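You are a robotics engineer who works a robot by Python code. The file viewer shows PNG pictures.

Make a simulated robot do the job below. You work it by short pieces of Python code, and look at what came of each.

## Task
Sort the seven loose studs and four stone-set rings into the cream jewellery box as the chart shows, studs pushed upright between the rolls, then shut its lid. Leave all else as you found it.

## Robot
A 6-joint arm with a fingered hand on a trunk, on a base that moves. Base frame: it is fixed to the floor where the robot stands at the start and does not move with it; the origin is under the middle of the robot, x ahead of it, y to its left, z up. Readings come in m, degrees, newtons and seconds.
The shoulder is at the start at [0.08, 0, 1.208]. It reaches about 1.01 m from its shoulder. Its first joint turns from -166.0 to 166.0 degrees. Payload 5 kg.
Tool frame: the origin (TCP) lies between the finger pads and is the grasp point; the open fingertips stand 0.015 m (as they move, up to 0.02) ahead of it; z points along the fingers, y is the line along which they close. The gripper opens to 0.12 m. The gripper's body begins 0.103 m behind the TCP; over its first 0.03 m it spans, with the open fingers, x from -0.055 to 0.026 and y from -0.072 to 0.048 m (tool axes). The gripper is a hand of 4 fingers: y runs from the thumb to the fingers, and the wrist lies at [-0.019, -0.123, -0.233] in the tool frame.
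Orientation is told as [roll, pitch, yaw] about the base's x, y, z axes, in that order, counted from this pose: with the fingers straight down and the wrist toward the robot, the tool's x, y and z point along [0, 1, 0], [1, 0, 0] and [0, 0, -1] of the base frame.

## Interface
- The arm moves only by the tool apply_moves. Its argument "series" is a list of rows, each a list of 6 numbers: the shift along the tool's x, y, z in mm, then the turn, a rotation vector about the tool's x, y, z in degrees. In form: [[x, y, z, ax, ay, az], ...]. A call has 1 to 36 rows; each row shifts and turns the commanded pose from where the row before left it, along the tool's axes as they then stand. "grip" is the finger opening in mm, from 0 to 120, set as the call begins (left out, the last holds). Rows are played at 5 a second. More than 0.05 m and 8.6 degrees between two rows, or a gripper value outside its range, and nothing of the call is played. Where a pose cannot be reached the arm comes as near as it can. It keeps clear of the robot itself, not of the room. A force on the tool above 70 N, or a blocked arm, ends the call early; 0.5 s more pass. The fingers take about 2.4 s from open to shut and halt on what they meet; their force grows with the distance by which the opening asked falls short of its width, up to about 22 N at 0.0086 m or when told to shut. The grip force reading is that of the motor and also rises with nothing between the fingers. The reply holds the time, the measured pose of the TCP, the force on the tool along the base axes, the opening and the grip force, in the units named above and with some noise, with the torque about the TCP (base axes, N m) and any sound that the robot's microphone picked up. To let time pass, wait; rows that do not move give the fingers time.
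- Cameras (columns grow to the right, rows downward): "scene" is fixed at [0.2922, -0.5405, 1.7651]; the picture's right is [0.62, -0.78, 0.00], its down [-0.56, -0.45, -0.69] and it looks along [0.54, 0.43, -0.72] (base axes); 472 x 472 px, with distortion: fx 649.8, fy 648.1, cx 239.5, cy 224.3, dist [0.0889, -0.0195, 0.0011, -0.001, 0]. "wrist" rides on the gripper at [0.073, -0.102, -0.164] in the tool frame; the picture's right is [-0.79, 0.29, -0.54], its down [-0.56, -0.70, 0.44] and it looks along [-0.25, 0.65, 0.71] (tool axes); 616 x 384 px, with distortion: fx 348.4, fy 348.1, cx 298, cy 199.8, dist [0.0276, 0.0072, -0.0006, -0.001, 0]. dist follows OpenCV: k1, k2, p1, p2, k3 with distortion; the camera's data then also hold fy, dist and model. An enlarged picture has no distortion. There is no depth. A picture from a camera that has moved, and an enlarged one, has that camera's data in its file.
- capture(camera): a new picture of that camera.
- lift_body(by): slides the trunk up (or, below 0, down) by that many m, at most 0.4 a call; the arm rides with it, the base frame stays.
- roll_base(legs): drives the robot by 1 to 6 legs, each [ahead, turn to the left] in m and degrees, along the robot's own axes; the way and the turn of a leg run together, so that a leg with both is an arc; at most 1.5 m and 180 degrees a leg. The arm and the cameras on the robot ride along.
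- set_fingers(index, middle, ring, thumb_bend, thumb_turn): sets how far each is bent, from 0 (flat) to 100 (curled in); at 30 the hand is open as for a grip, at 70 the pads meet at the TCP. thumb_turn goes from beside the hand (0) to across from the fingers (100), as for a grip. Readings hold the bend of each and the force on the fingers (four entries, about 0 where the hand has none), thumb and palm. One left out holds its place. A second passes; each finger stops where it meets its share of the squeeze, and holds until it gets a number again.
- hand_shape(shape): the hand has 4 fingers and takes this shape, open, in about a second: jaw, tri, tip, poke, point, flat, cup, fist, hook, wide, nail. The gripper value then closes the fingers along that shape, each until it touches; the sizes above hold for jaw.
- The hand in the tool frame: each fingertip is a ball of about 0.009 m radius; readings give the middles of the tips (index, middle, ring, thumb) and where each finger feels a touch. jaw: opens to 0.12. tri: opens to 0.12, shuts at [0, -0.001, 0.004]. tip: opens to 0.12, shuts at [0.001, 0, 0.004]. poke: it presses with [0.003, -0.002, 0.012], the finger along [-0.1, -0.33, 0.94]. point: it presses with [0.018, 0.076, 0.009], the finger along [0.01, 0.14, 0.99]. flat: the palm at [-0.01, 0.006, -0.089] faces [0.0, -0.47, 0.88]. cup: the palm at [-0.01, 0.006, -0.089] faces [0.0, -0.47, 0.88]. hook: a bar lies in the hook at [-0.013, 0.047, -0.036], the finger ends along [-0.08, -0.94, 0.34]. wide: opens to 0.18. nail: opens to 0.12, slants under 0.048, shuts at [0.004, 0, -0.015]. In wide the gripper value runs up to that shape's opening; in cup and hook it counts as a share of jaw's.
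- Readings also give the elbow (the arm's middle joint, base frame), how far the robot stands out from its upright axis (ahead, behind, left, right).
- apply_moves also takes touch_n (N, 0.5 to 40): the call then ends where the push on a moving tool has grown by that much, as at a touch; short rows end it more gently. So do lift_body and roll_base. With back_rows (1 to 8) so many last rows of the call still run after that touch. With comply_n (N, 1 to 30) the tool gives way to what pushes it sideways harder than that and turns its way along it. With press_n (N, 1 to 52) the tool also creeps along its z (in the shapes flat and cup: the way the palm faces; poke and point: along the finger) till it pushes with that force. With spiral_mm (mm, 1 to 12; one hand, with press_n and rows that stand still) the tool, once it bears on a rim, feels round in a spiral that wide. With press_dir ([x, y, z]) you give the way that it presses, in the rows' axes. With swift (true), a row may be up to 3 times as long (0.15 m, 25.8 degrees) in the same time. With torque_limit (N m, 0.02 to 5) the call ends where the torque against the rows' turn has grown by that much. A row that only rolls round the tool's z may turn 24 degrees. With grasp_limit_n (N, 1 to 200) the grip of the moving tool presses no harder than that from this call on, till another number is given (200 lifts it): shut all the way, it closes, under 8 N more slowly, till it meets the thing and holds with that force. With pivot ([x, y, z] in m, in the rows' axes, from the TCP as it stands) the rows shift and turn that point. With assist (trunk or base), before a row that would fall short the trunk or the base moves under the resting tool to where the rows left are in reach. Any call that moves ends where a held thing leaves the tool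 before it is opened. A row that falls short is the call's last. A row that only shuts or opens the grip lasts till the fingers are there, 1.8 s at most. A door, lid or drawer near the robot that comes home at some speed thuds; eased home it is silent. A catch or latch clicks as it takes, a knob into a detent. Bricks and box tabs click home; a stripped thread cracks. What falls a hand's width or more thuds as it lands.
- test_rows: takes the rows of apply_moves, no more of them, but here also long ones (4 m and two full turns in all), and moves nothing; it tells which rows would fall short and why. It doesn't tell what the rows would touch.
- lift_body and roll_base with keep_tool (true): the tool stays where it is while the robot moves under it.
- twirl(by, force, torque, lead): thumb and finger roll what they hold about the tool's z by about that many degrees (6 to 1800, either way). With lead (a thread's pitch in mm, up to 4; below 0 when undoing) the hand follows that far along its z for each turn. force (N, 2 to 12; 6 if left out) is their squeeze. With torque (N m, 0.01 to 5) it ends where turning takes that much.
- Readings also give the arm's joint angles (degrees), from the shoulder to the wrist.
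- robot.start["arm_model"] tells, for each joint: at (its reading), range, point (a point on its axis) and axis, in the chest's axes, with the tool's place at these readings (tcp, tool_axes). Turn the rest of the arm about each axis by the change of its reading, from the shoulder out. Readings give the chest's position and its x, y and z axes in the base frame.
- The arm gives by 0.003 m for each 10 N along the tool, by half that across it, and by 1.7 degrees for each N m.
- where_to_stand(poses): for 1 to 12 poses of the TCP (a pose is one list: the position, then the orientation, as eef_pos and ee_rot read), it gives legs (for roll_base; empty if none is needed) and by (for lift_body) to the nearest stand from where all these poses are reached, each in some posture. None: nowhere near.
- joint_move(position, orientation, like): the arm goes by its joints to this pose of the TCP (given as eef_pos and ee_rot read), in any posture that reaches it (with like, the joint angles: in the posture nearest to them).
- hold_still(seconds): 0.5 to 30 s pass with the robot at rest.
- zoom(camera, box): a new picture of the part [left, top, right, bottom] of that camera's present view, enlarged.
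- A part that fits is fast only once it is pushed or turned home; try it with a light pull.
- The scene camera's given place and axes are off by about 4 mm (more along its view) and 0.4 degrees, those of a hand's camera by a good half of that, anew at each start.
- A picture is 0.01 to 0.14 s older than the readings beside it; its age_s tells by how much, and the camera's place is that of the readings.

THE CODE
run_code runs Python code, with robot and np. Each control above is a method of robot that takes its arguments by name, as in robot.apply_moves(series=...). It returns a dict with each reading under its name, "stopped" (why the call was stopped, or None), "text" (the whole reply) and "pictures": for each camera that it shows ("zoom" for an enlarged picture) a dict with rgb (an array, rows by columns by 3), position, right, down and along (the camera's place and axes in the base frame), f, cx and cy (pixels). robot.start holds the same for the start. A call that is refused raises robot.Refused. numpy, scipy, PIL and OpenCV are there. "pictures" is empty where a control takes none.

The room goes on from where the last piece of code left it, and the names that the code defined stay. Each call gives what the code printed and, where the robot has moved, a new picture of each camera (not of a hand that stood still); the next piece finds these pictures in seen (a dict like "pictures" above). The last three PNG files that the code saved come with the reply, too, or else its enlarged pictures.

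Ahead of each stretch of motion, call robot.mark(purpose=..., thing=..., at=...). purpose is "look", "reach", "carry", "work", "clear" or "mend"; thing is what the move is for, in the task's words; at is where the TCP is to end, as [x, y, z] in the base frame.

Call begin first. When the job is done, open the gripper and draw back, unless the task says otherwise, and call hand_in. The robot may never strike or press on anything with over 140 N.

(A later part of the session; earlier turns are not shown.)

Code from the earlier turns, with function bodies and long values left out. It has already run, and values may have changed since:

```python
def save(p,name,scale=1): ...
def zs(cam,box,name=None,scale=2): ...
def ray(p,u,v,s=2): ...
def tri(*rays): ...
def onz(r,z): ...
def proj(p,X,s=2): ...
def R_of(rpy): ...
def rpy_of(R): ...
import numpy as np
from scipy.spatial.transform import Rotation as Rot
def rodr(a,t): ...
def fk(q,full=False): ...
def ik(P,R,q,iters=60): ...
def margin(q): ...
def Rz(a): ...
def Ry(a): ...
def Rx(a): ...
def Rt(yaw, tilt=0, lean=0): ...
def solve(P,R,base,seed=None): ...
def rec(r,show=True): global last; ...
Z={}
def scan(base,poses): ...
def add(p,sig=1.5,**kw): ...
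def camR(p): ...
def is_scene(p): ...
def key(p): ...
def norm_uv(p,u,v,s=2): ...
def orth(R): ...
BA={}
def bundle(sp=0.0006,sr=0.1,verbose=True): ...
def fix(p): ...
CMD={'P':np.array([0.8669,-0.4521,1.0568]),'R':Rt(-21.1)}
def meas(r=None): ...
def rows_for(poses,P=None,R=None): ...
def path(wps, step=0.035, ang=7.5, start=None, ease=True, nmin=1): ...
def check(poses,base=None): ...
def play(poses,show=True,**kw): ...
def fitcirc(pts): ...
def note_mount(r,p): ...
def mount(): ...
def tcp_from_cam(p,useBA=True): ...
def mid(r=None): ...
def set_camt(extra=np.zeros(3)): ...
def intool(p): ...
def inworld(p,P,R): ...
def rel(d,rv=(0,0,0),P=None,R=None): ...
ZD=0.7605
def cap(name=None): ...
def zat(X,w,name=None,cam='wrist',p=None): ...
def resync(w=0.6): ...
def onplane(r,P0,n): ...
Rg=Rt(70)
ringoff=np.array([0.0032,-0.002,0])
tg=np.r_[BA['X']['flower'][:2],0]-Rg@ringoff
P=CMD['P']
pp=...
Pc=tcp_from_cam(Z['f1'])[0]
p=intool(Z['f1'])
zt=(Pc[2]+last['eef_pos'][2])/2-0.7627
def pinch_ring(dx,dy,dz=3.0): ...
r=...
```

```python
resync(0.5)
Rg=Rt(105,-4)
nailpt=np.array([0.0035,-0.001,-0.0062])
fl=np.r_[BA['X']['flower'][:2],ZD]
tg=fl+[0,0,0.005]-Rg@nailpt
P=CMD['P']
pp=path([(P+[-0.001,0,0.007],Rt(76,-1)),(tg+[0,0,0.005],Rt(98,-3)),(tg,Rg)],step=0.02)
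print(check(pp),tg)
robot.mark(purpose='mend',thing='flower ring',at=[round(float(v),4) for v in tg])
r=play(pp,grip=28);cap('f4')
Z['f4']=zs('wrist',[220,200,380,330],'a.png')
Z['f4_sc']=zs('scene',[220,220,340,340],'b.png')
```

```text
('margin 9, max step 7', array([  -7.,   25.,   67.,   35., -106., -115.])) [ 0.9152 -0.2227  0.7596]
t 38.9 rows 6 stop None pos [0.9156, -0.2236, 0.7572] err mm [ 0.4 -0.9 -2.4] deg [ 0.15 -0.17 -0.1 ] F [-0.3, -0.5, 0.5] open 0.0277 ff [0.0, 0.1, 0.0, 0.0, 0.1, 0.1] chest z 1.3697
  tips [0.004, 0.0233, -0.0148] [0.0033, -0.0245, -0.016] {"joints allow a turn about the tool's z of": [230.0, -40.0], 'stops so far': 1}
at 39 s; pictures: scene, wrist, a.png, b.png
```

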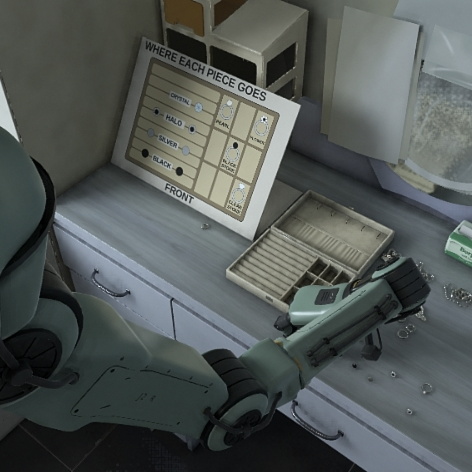

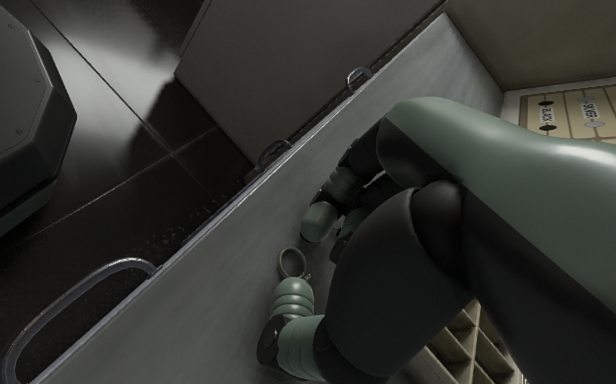

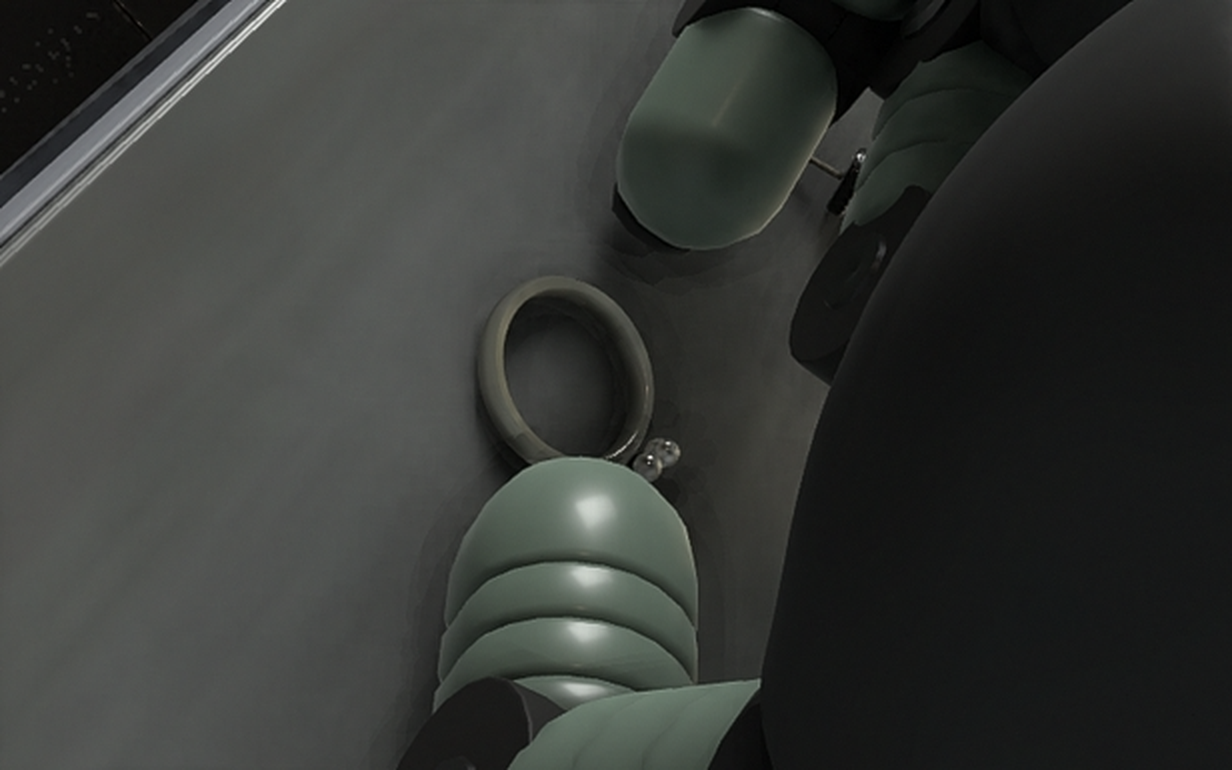

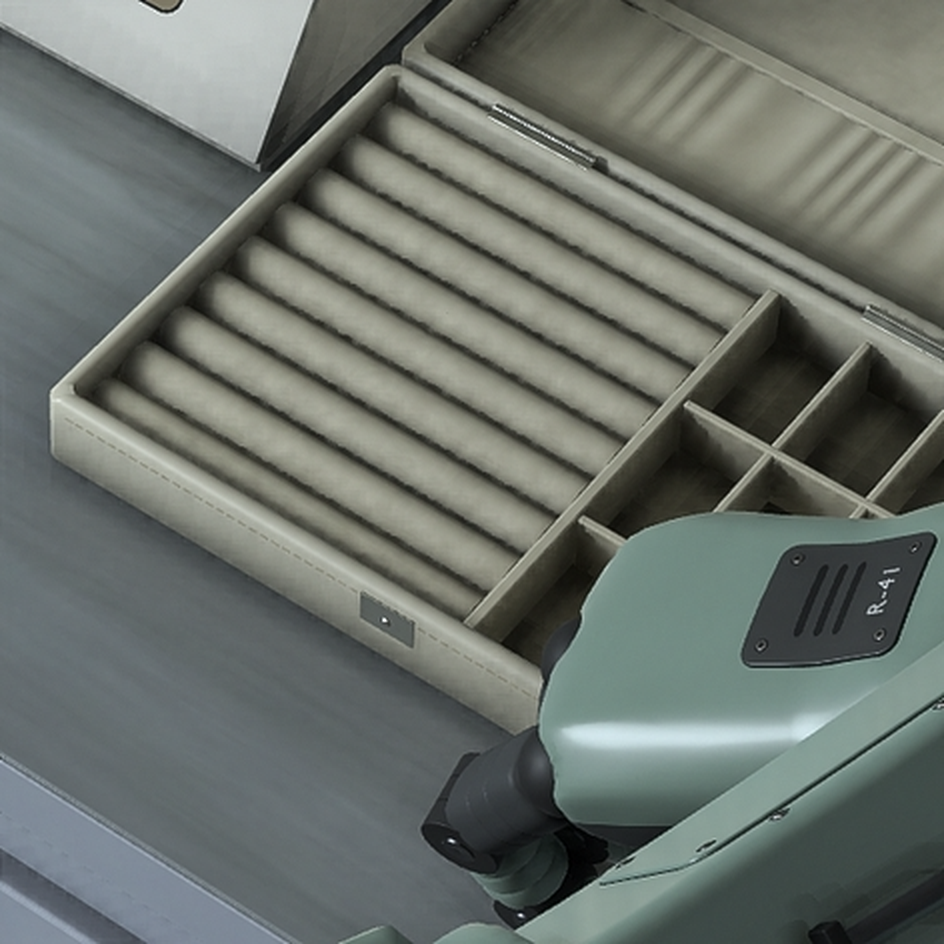

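```python
for k,uv in {'clasp':(385,620),'div1':(687,405),'div2':(581,520),'divback':(771,294),'x11':(770,452),'chartcorner':(258,171)}.items():
    print(k,np.round((onz(ray(fix(Z['f4_sc']),*uv),BA['X'][k][2])-BA['X'][k])*1e3,1))
def est(p):
    Pc,Rc=tcp_from_cam(p);Pm,Rm=meas()
    return (Pc+Pm)/2,Rot.from_matrix([Rc,Rm]).mean().as_matrix()
def tool_at_z(p,uv,z):
    P,R=est(p);X=onz(ray(inworld(p,P,R),*uv),z);return R.T@(X-P),X
c,X=tool_at_z(Z['f4'],(566,372),0.7627);print(c,X)
def both_touch(r):
    t=r.get('touch');return bool(t) and t[1] is None and t[2] is None and (t[0] is not None or t[3] is not None)
def pinch_ring(dx,dy,dz=3.0):
    a=rel([dx,dy,dz])
    r=play([a,a,a,a],press_n=3)
    if not both_touch(r): print('NOT on the nails');return None
    a=(CMD['P'].copy(),CMD['R'].copy())
    return play([a]*6,grip=0,grasp_limit_n=5,press_n=3)
robot.mark(purpose='reach',thing='flower ring',at=[0.9145,-0.223,0.7545])
r=pinch_ring((c[0]-0.003)*1e3,(c[1]+0.001)*1e3,2.0)
Z['f5']=zs('wrist',[220,200,380,330],'a.png')
if r and r['finger forces'][4]>2 and r['opening']>0.005:
    robot.mark(purpose='carry',thing='flower ring',at=[1.069,-0.194,0.783])
    P=CMD['P'].copy()
    r=play([(P+[-0.001*i,0,0.008*i],CMD['R']) for i in (1,2,3,4)]);cap('f6')
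    Z['f6']=zs('wrist',[220,200,380,330],'b.png')
```

```text
clasp [ 0.1 -0.1  0. ]
div1 [0.3 0.  0. ]
div2 [-0.1 -0.1  0. ]
divback [-0.2  0.2  0. ]
x11 [-0.3  0.5  0. ]
chartcorner [-0.3  0.1  0. ]
[ 0.0044  0.0014 -0.0053] [ 0.9113 -0.2232  0.7627]
t 39.9 rows 4 stop None pos [0.9155, -0.2208, 0.7546] err mm [ 2.1 -0.2 -2.9] deg [ 0.24 -0.14 -0.2 ] F [-0.6, -1.3, 2.6] open 0.0278 ff [3.0, 0.0, 0.1, 0.1, 0.1, 0.1] chest z 1.3697
  tips [0.004, 0.0233, -0.0148] [0.0033, -0.0245, -0.016] {'mean force': [0.04, 0.54, 1.52], 'touch': [[0.0078, 0.0172, -0.0055], None, None, None], "joints allow a turn about the tool's z of": [230.0, -40.0], 'stops so far': 1}
t 42.2 rows 6 stop None pos [0.9141, -0.221, 0.7549] err mm [-1.4 -0.2  0.3] deg [ 0.03 -0.1  -0.3 ] F [0.1, 0.8, 3.0] open 0.0118 ff [7.4, 0.1, 0.1, 0.1, 4.9, 0.0] chest z 1.3697
  tips [0.0045, 0.0131, -0.015] [0.002, -0.0185, -0.0156] {'mean force': [0.1, 0.57, 2.63], 'touch': [[0.0075, 0.0071, -0.0068], None, None, [0.003, -0.0133, -0.0064]], "joints allow a turn about the tool's z of": [230.0, -40.0], 'stops so far': 1}
t 43.5 rows 4 stop None pos [0.9092, -0.2221, 0.7852] err mm [-0.9 -1.1 -1.7] deg [ 0.03 -0.1  -0.2 ] F [0.4, 0.2, -0.8] open 0.0113 ff [4.4, 0.0, 0.0, 0.0, 4.4, 0.1] chest z 1.3697
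  tips [0.0046, 0.0139, -0.0143] [0.002, -0.0185, -0.0156] {'touch': [[0.0054, 0.0076, -0.0071], None, None, [0.0027, -0.0121, -0.0075]], "joints allow a turn about the tool's z of": [210.0, -10.0], 'stops so far': 1}
at 43 s; pictures: scene, wrist, a.png, b.png
```

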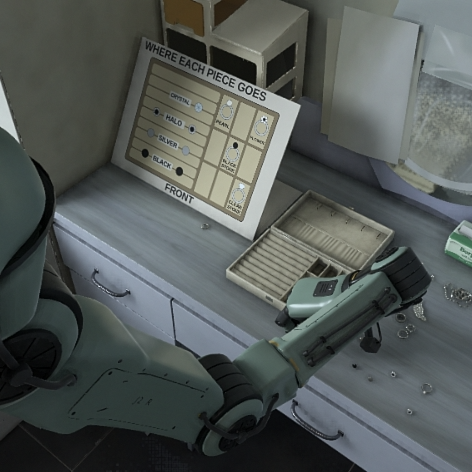

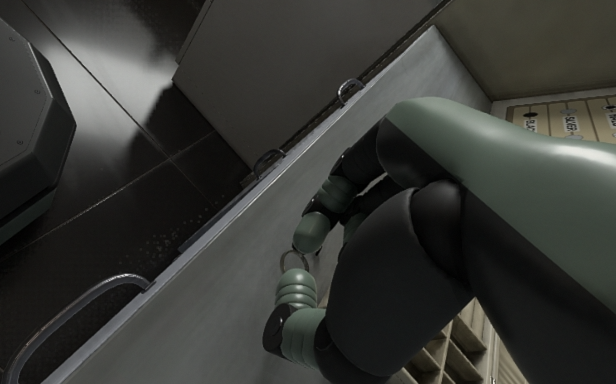

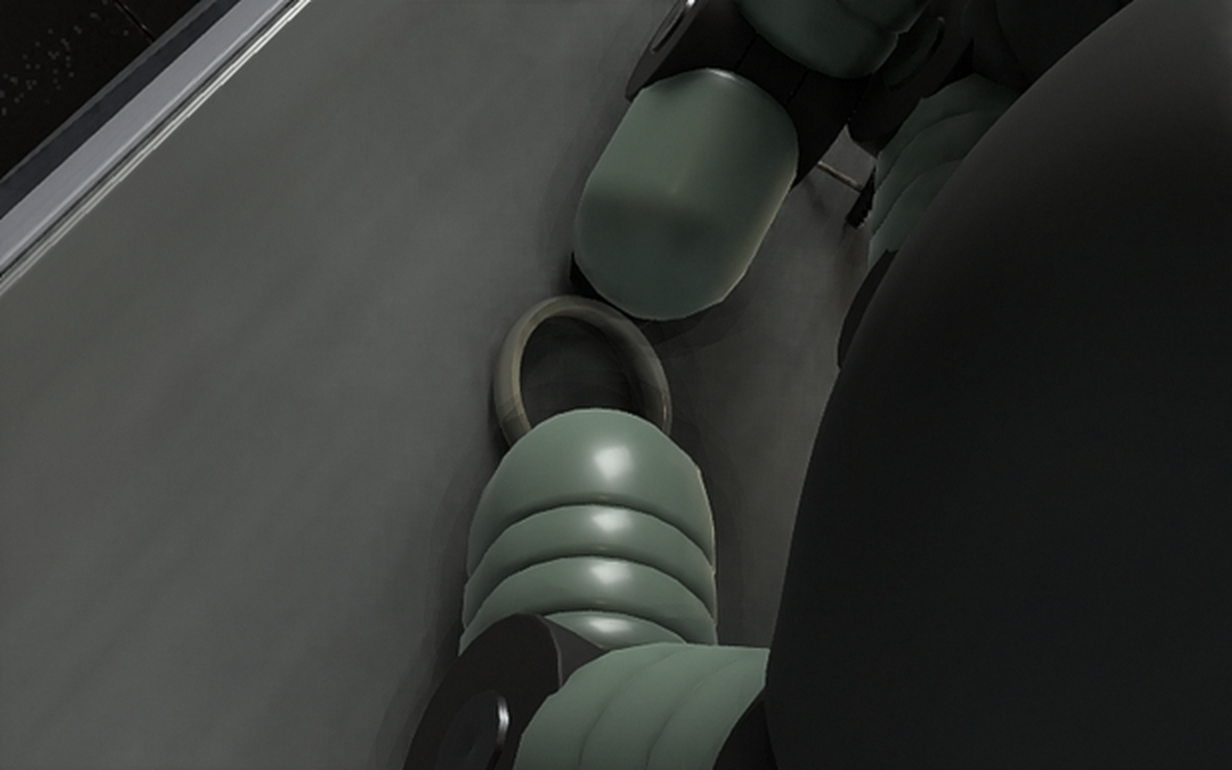

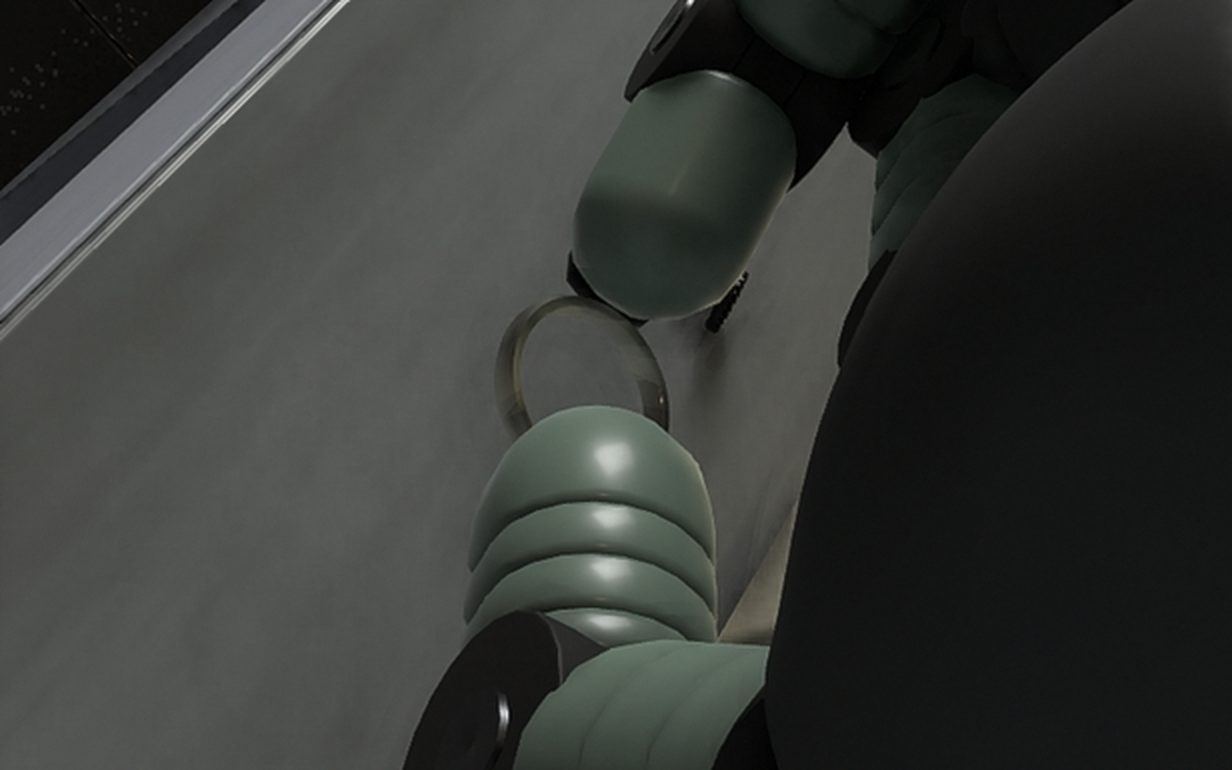

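```python
p=fix(Z['c1_box'])
print([onz(ray(p,*uv),0.7855) for uv in [(312,660),(565,664),(775,671),(950,674)]])
print([onz(ray(p,*uv),0.783) for uv in [(861,470),(905,575),(237,388),(273,525)]])
ringT=onz(ray(intool(Z['f6']),583,392),-0.0075);print(ringT)
resync()
Rg=Rt(80,-10)
cell=np.array([1.0645,-0.1935,0.7905])
tg=cell-Rg@ringT
pp=path([(np.array([0.93,-0.219,0.806]),Rt(101,-6)),(np.array([1.03,-0.2,0.808]),Rt(86,-10)),(tg+[0,0,0.008],Rg),(tg,Rg)],step=0.03)
print(check(pp),tg)
r=play(pp);cap('f7')
Z['f7']=zs('wrist',[220,200,380,330],'a.png')
Z['f7b']=zs('wrist',[100,60,400,340],'b.png')
```

```text
[array([ 0.9527, -0.209 ,  0.7855]), array([ 0.9968, -0.2083,  0.7855]), array([ 1.0419, -0.2084,  0.7855]), array([ 1.0877, -0.2078,  0.7855])]
[array([ 1.0882, -0.1537,  0.783 ]), array([ 1.0889, -0.1813,  0.783 ]), array([ 0.9526, -0.1546,  0.783 ]), array([ 0.9529, -0.1821,  0.783 ])]
[ 0.003  -0.0008 -0.0075]
('margin 5, max step 8', array([-11.,  38.,  49.,  38., -79., -98.])) [ 1.0688 -0.1934  0.7836]
t 45.3 rows 7 stop None pos [1.0683, -0.1922, 0.7823] err mm [-0.5  1.2 -1.3] deg [0.18 0.48 0.1 ] F [0.2, 0.5, 0.3] open 0.0113 ff [4.4, 0.1, 0.0, 0.1, 4.5, 0.0] chest z 1.3697
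  tips [0.0046, 0.0139, -0.0143] [0.002, -0.0185, -0.0156] {'touch': [[0.0047, 0.008, -0.007], None, None, [0.003, -0.0123, -0.0068]], "joints allow a turn about the tool's z of": [190.0, -20.0], 'stops so far': 1}
at 45 s; pictures: scene, wrist, a.png, b.png
```

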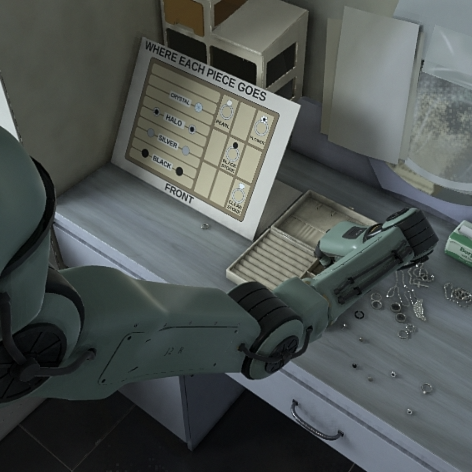

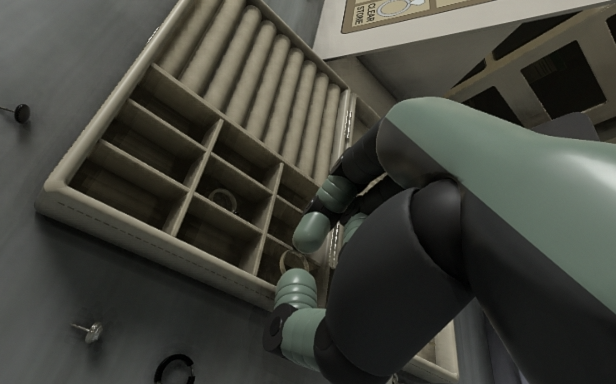

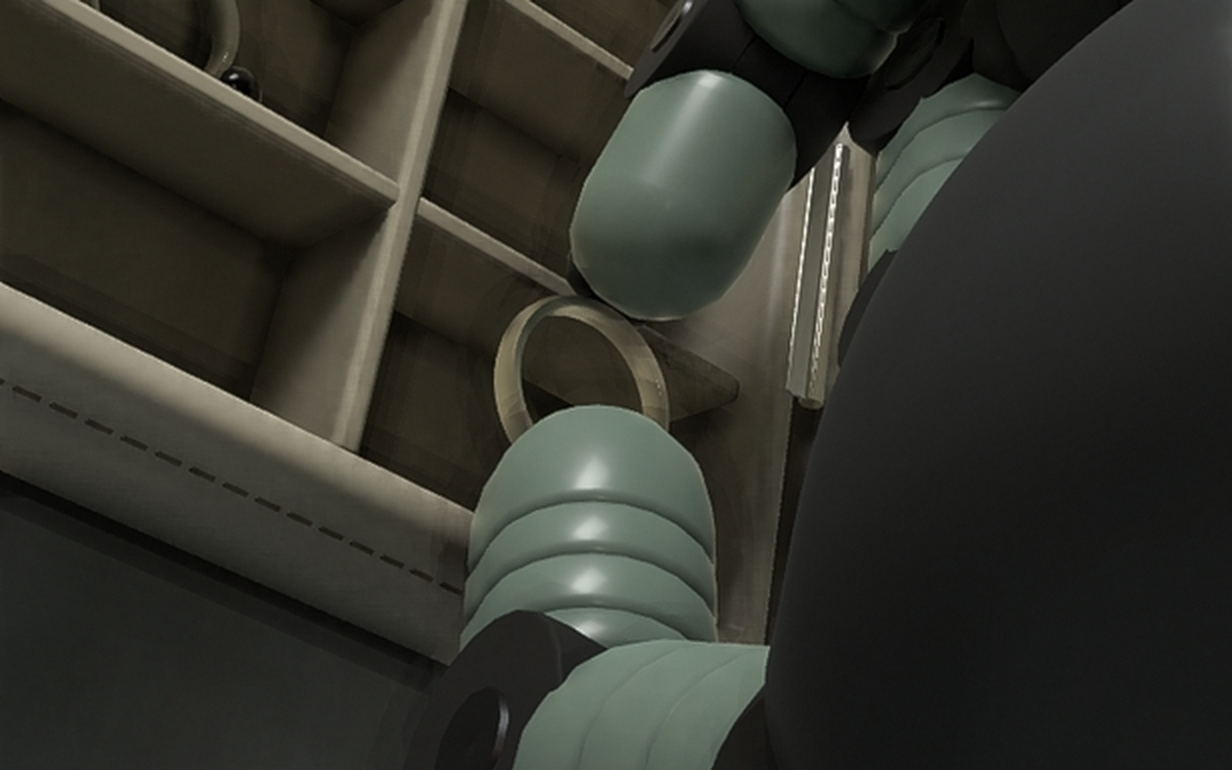

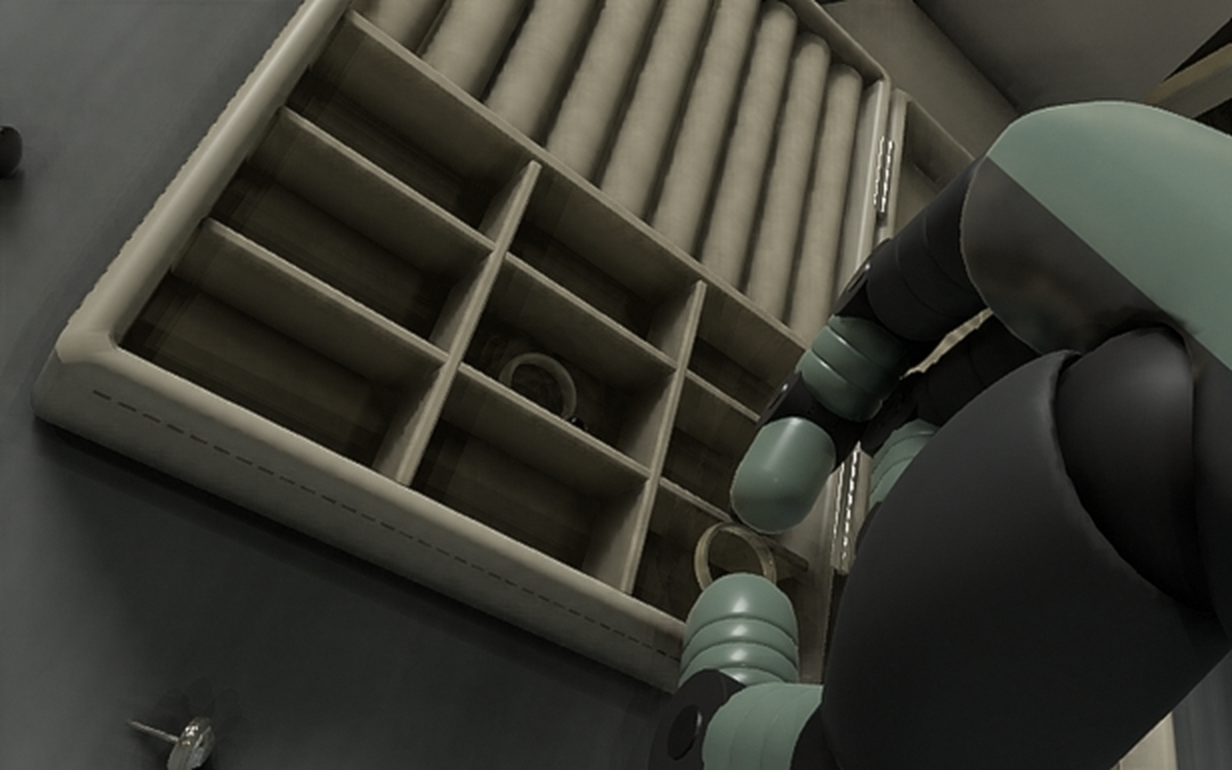

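```python
add(Z['f7b'],2,divfront=(350,13),div2=(535,164),div1=(700,284),x21=(500,250),x11=(681,367),x22=(453,361),x12=(654,476))
add(Z['f7'],3,x12=(410,198))
bundle(verbose=False);set_camt()
Pc,Rc=tcp_from_cam(Z['f7']);ringT=onz(ray(intool(Z['f7']),583,392),-0.0075)
print('ring',Pc+Rc@ringT,'x12',BA['X']['x12'],'wall',onz(ray(fix(Z['f7']),470,508),0.7855),onz(ray(fix(Z['f7']),355,452),0.7855),'div',onz(ray(fix(Z['f7']),738,387),0.783))
```

```text
mount [ 0.85  1.01  0.36 -0.17 -0.08  0.  ] +- [0.91 1.01 0.77 0.11 0.12 0.09]
scene [ 1.05 -4.8   4.53  0.64  0.37  0.06] +- [3.69 3.86 2.15 0.17 0.16 0.12]
rms 0.4219978141526898
ring [ 1.065  -0.1924  0.7884] x12 [ 1.0444 -0.1799  0.7826] wall [ 1.0571 -0.2066  0.7855] [ 1.0441 -0.2067  0.7855] div [ 1.0891 -0.1798  0.783 ]
at 45 s; pictures: none, as the robot has not moved
```

```python
robot.mark(purpose='clear',thing='flower ring',at=[1.069,-0.194,0.783])
a=(CMD['P']+[0,-0.0008,0],CMD['R'])
r=play([a,a,a],grip=28)
Z['f8']=zs('wrist',[220,200,380,330],'a.png')
```

```text
t 46.8 rows 3 stop None pos [1.0685, -0.1924, 0.7823] err mm [-0.3  1.8 -1.3] deg [0.03 0.2  0.1 ] F [-0.3, -0.6, 0.1] open 0.0288 ff [0.1, 0.1, 0.0, 0.0, 0.0, 0.1] chest z 1.3697
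  tips [0.0043, 0.023, -0.0147] [0.0028, -0.024, -0.0171] {'mean force': [0.04, 0.21, 0.18], "joints allow a turn about the tool's z of": [190.0, -20.0], 'stops so far': 1}
at 47 s; pictures: scene, wrist, a.png
```

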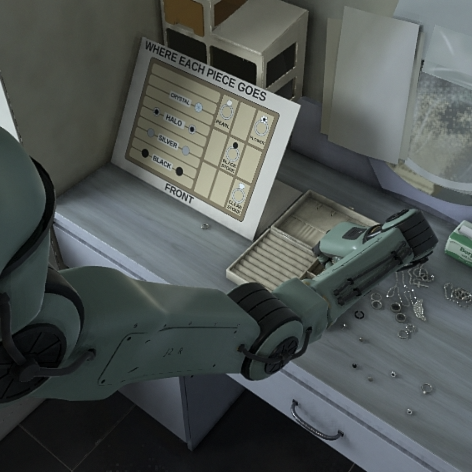

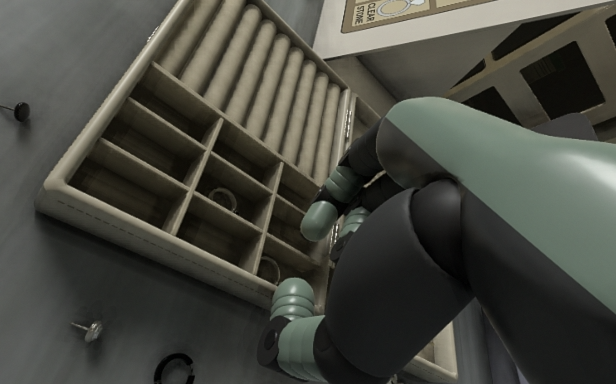

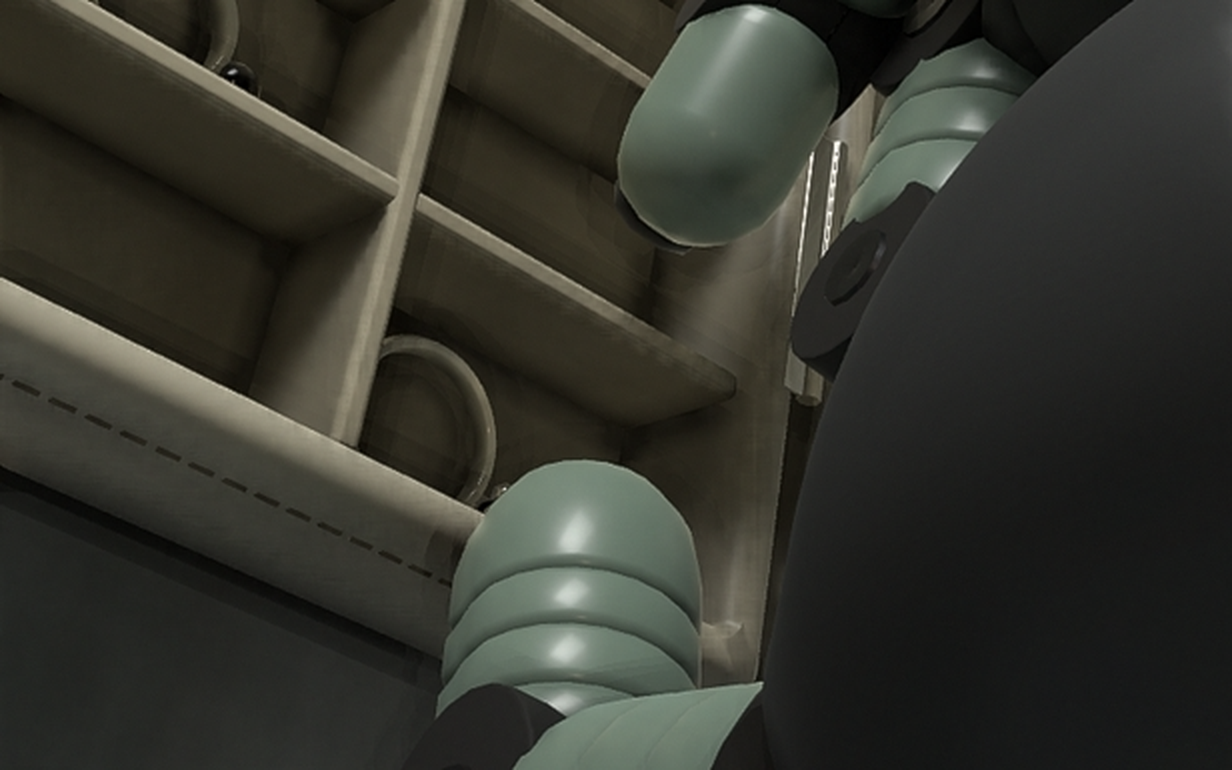

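```python
resync()
Rg=Rt(57)
tg=np.r_[BA['X']['pearl'][:2],ZD]+[0,0,0.0055]-Rg@nailpt
P=CMD['P']
pp=path([(P+[-0.006,-0.012,0.02],Rt(78,-9)),(np.array([1.0,-0.36,0.803]),Rt(62,-2)),(tg+[0.002,0.004,0.016],Rg),(tg,Rg)],step=0.035)
print(check(pp),tg)
robot.mark(purpose='reach',thing='pearl ring',at=[round(float(v),4) for v in tg])
r=play(pp);cap('p1')
Z['p1']=zs('wrist',[220,200,380,330],'a.png')
Z['p1b']=zs('wrist',[100,0,400,240],'b.png')
```

```text
('margin 24, max step 6', array([ 12.,  36.,  48.,  37., -86., -94.])) [ 0.9718 -0.4276  0.7598]
t 49.3 rows 10 stop None pos [0.9732, -0.4274, 0.7625] err mm [1.4 0.2 2.7] deg [0.  0.  0.1] F [-0.5, -0.7, -0.3] open 0.0289 ff [0.1, 0.0, 0.0, 0.0, 0.1, 0.0] chest z 1.3697
  tips [0.0043, 0.023, -0.0147] [0.0028, -0.024, -0.0171] {"joints allow a turn about the tool's z of": [190.0, -20.0], 'stops so far': 1}
at 49 s; pictures: scene, wrist, a.png, b.png
```

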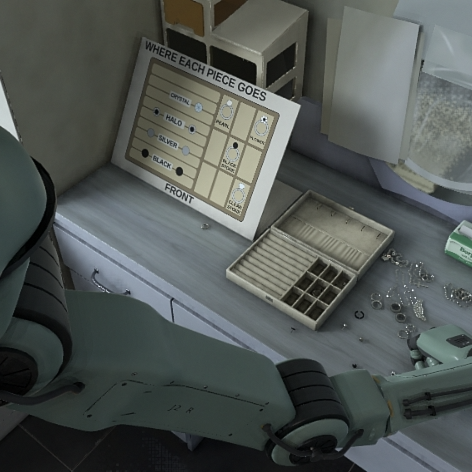

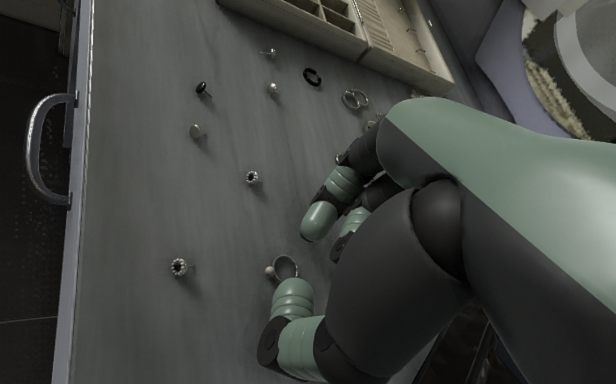

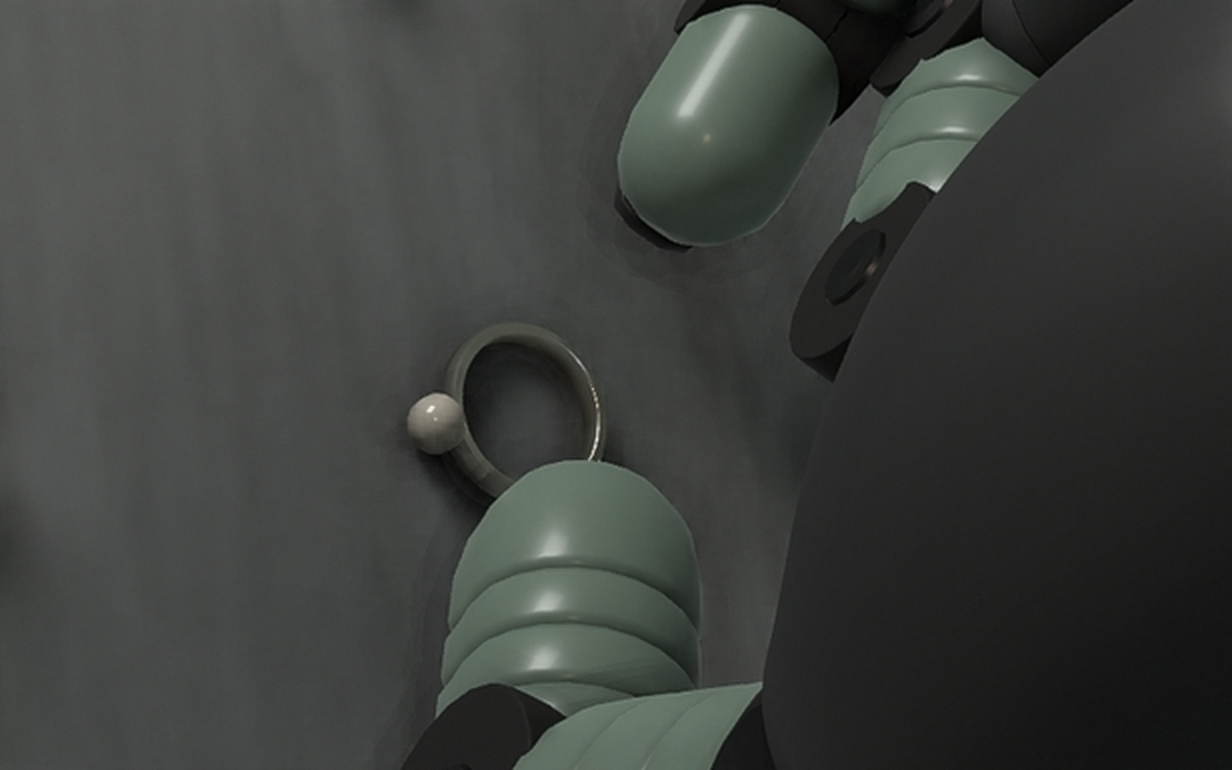

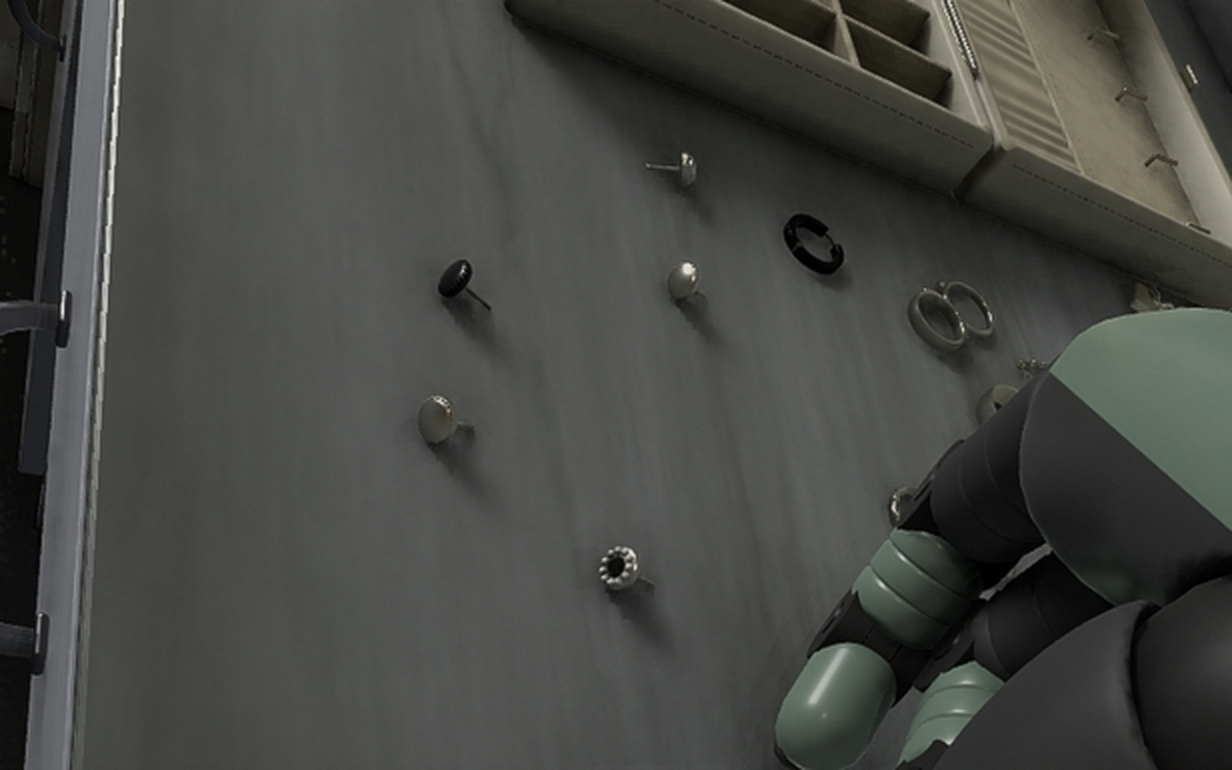

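```python
Z['p1_thin']=zs('wrist',[320,75,390,120],'c.png')
Z['p1_h']=zs('wrist',[150,160,290,290])
add(Z['p1b'],2,cr=(688,170),crt=(646,166),s1=(683,281),s1t=(705,295),b2=(455,278),b2t=(491,309),s2=(437,419),s2t=(473,425),h1=(620,568),h1t=(653,584),hoop=(814,244),plate=(936,320))
c,X=tool_at_z(Z['p1'],(526,414),0.7622);print(c,X)
CMD['P'],CMD['R']=est(Z['p1'])
r=pinch_ring((c[0]-0.003)*1e3,(c[1]+0.001)*1e3,5.5)
Z['p2']=zs('wrist',[220,200,380,330],'a.png')
if r and r['finger forces'][4]>2 and r['opening']>0.005:
    robot.mark(purpose='carry',thing='pearl ring',at=[1.07,-0.141,0.781])
    P=CMD['P'].copy()
    r=play([(P+[0,0,0.008*i],CMD['R']) for i in (1,2,3,4)]);cap('p3')
    Z['p3']=zs('wrist',[220,200,380,330],'b.png')
```

```text
[ 0.0049 -0.0012  0.0001] [ 0.9686 -0.4258  0.7622]
t 50.4 rows 4 stop None pos [0.972, -0.4274, 0.7546] err mm [ 0.3 -0.8 -2.2] deg [-0.09 -0.13  0.09] F [1.0, 0.3, 3.5] open 0.0293 ff [3.5, 0.0, 0.0, 0.0, 0.0, 0.0] chest z 1.3697
  tips [0.0036, 0.0223, -0.0156] [0.0028, -0.024, -0.0171] {'mean force': [0.3, -0.07, 1.09], 'touch': [[0.0083, 0.0181, -0.0059], None, None, None], "joints allow a turn about the tool's z of": [190.0, -20.0], 'stops so far': 1}
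t 52.7 rows 6 stop None pos [0.9726, -0.4267, 0.7535] err mm [ 0.6  0.7 -1.1] deg [-0.17 -0.08  0.09] F [-0.4, -0.3, 4.9] open 0.0097 ff [6.6, 0.1, 0.0, 0.0, 5.6, 0.1] chest z 1.3697
  tips [0.0041, 0.0134, -0.0146] [0.0038, -0.0182, -0.0163] {'mean force': [0.36, 0.66, 3.4], 'touch': [[0.0078, 0.006, -0.0073], None, None, [0.0052, -0.0121, -0.0069]], "joints allow a turn about the tool's z of": [190.0, -20.0], 'stops so far': 1}
t 54.0 rows 4 stop None pos [0.9714, -0.4268, 0.7829] err mm [-1.2 -0.1 -2.6] deg [-0.17 -0.08  0.09] F [0.1, -0.3, -0.2] open 0.009 ff [2.7, 0.0, 0.1, 0.1, 2.8, 0.0] chest z 1.3697
  tips [0.0055, 0.0127, -0.0136] [0.0038, -0.0182, -0.0163] {'touch': [[0.0067, 0.0073, -0.0055], None, None, [0.0037, -0.0116, -0.0075]], "joints allow a turn about the tool's z of": [200.0, -20.0], 'stops so far': 1}
at 54 s; pictures: scene, wrist, c.png, a.png, b.png
```

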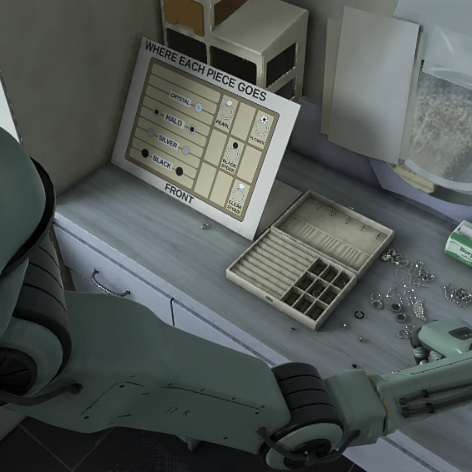

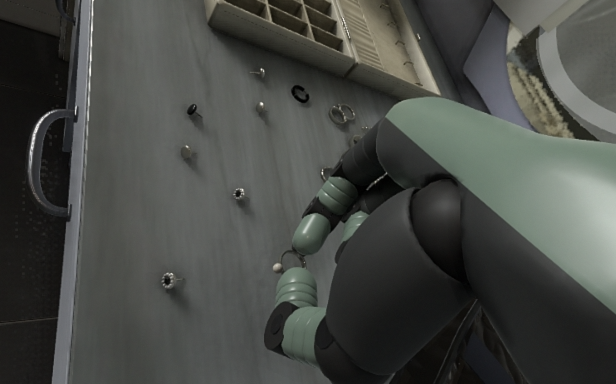

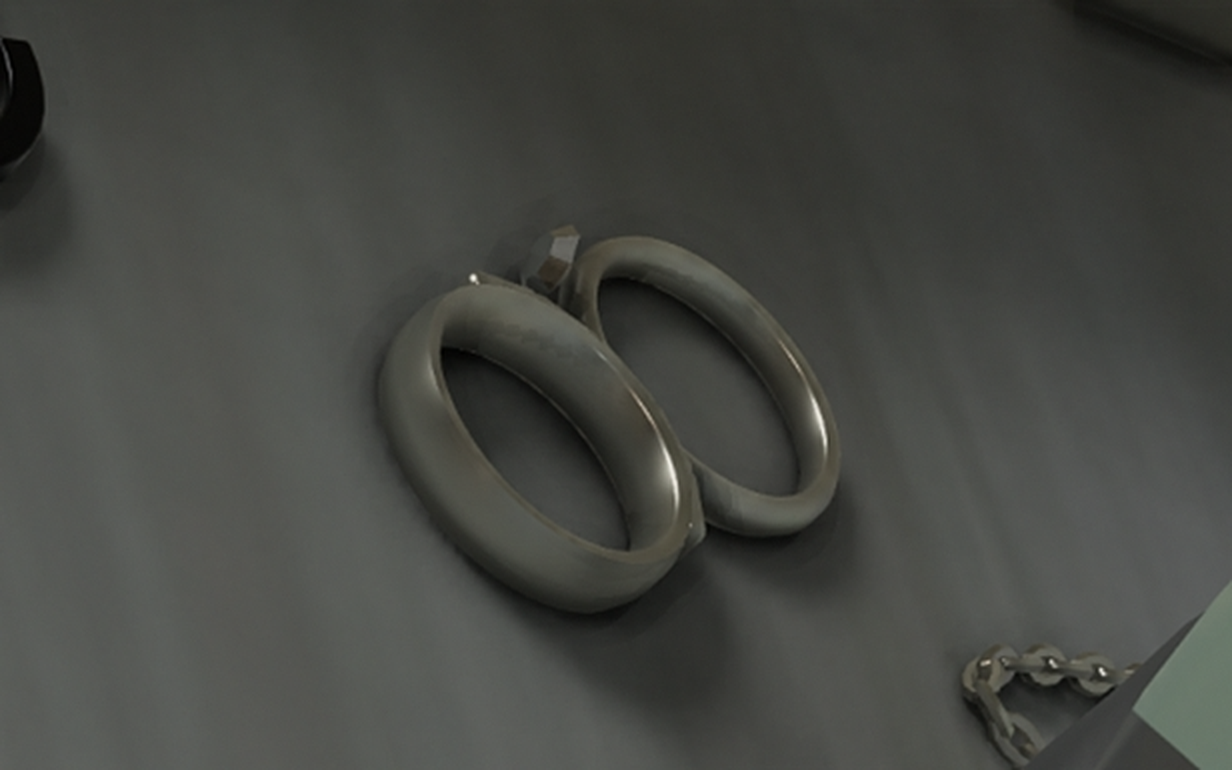

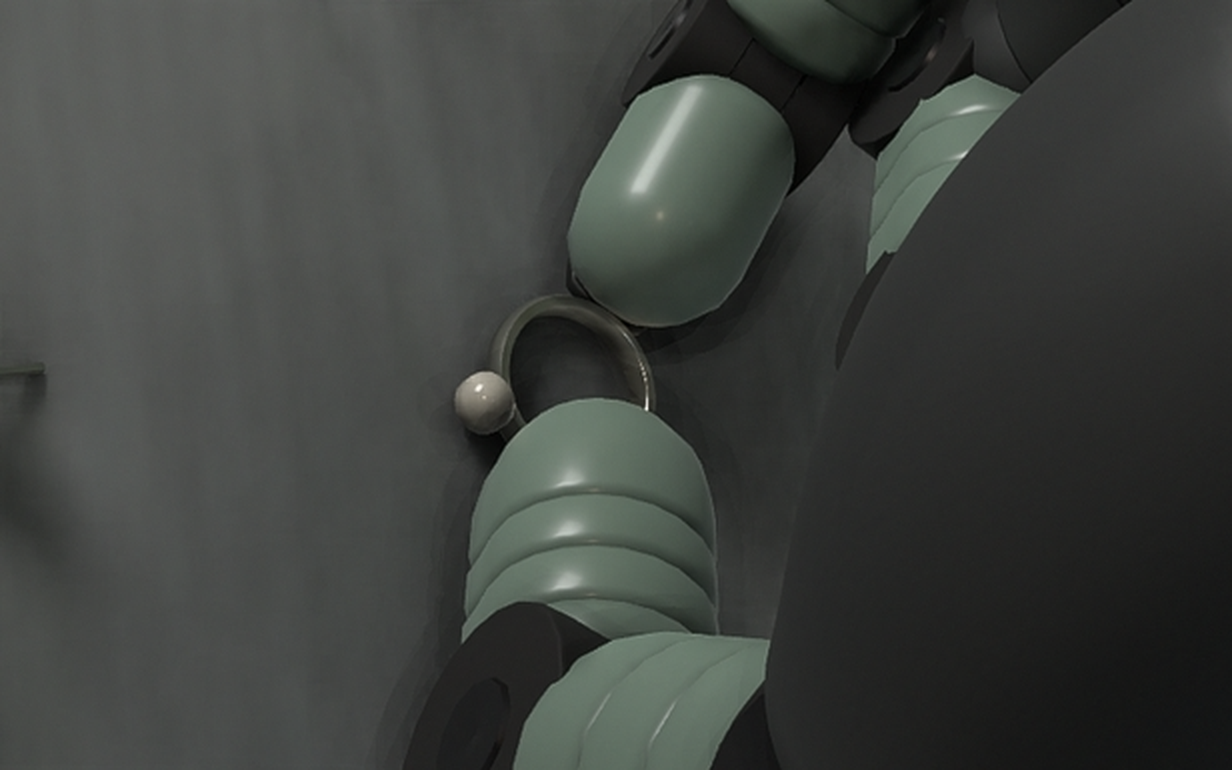

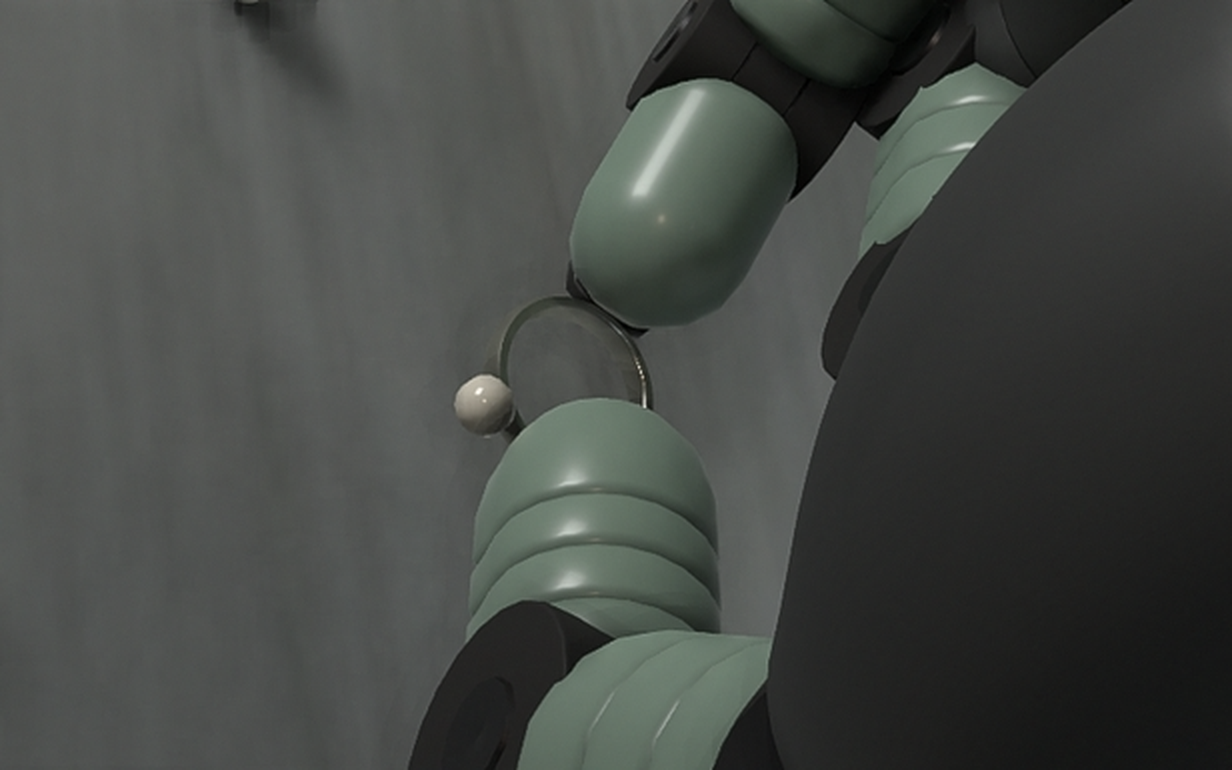

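```python
ringT=onz(ray(intool(Z['p3']),572,388),-0.0072);print(ringT)
resync()
Rg=Rt(55,-3)
cell=np.array([1.068,-0.1402,0.7885])
tg=cell-Rg@ringT
pp=path([(np.array([0.985,-0.39,0.805]),Rt(57,-1)),(np.array([1.055,-0.19,0.808]),Rt(55,-3)),(tg+[0,0,0.009],Rg),(tg,Rg)],step=0.035)
print(check(pp),tg)
r=play(pp);cap('p4')
Z['p4']=zs('wrist',[220,200,380,330],'a.png')
Z['p4b']=zs('wrist',[40,40,360,320],'b.png')
```

```text
[ 0.0044 -0.0006 -0.0072]
('margin 24, max step 5', array([-17.,  33.,  58.,  32., -71., -65.])) [ 1.0722 -0.1425  0.7815]
t 56.4 rows 10 stop None pos [1.0723, -0.1417, 0.7803] err mm [ 0.1  0.8 -1.2] deg [0.06 0.44 0.3 ] F [0.2, 0.3, -0.7] open 0.0088 ff [3.9, 0.0, 0.0, 0.1, 3.8, 0.0] chest z 1.3697
  tips [0.0055, 0.0127, -0.0136] [0.0024, -0.0177, -0.0166] {'touch': [[0.0053, 0.0072, -0.0065], None, None, [0.0035, -0.0109, -0.0075]], "joints allow a turn about the tool's z of": [140.0, -30.0], 'stops so far': 1}
at 56 s; pictures: scene, wrist, a.png, b.png
```

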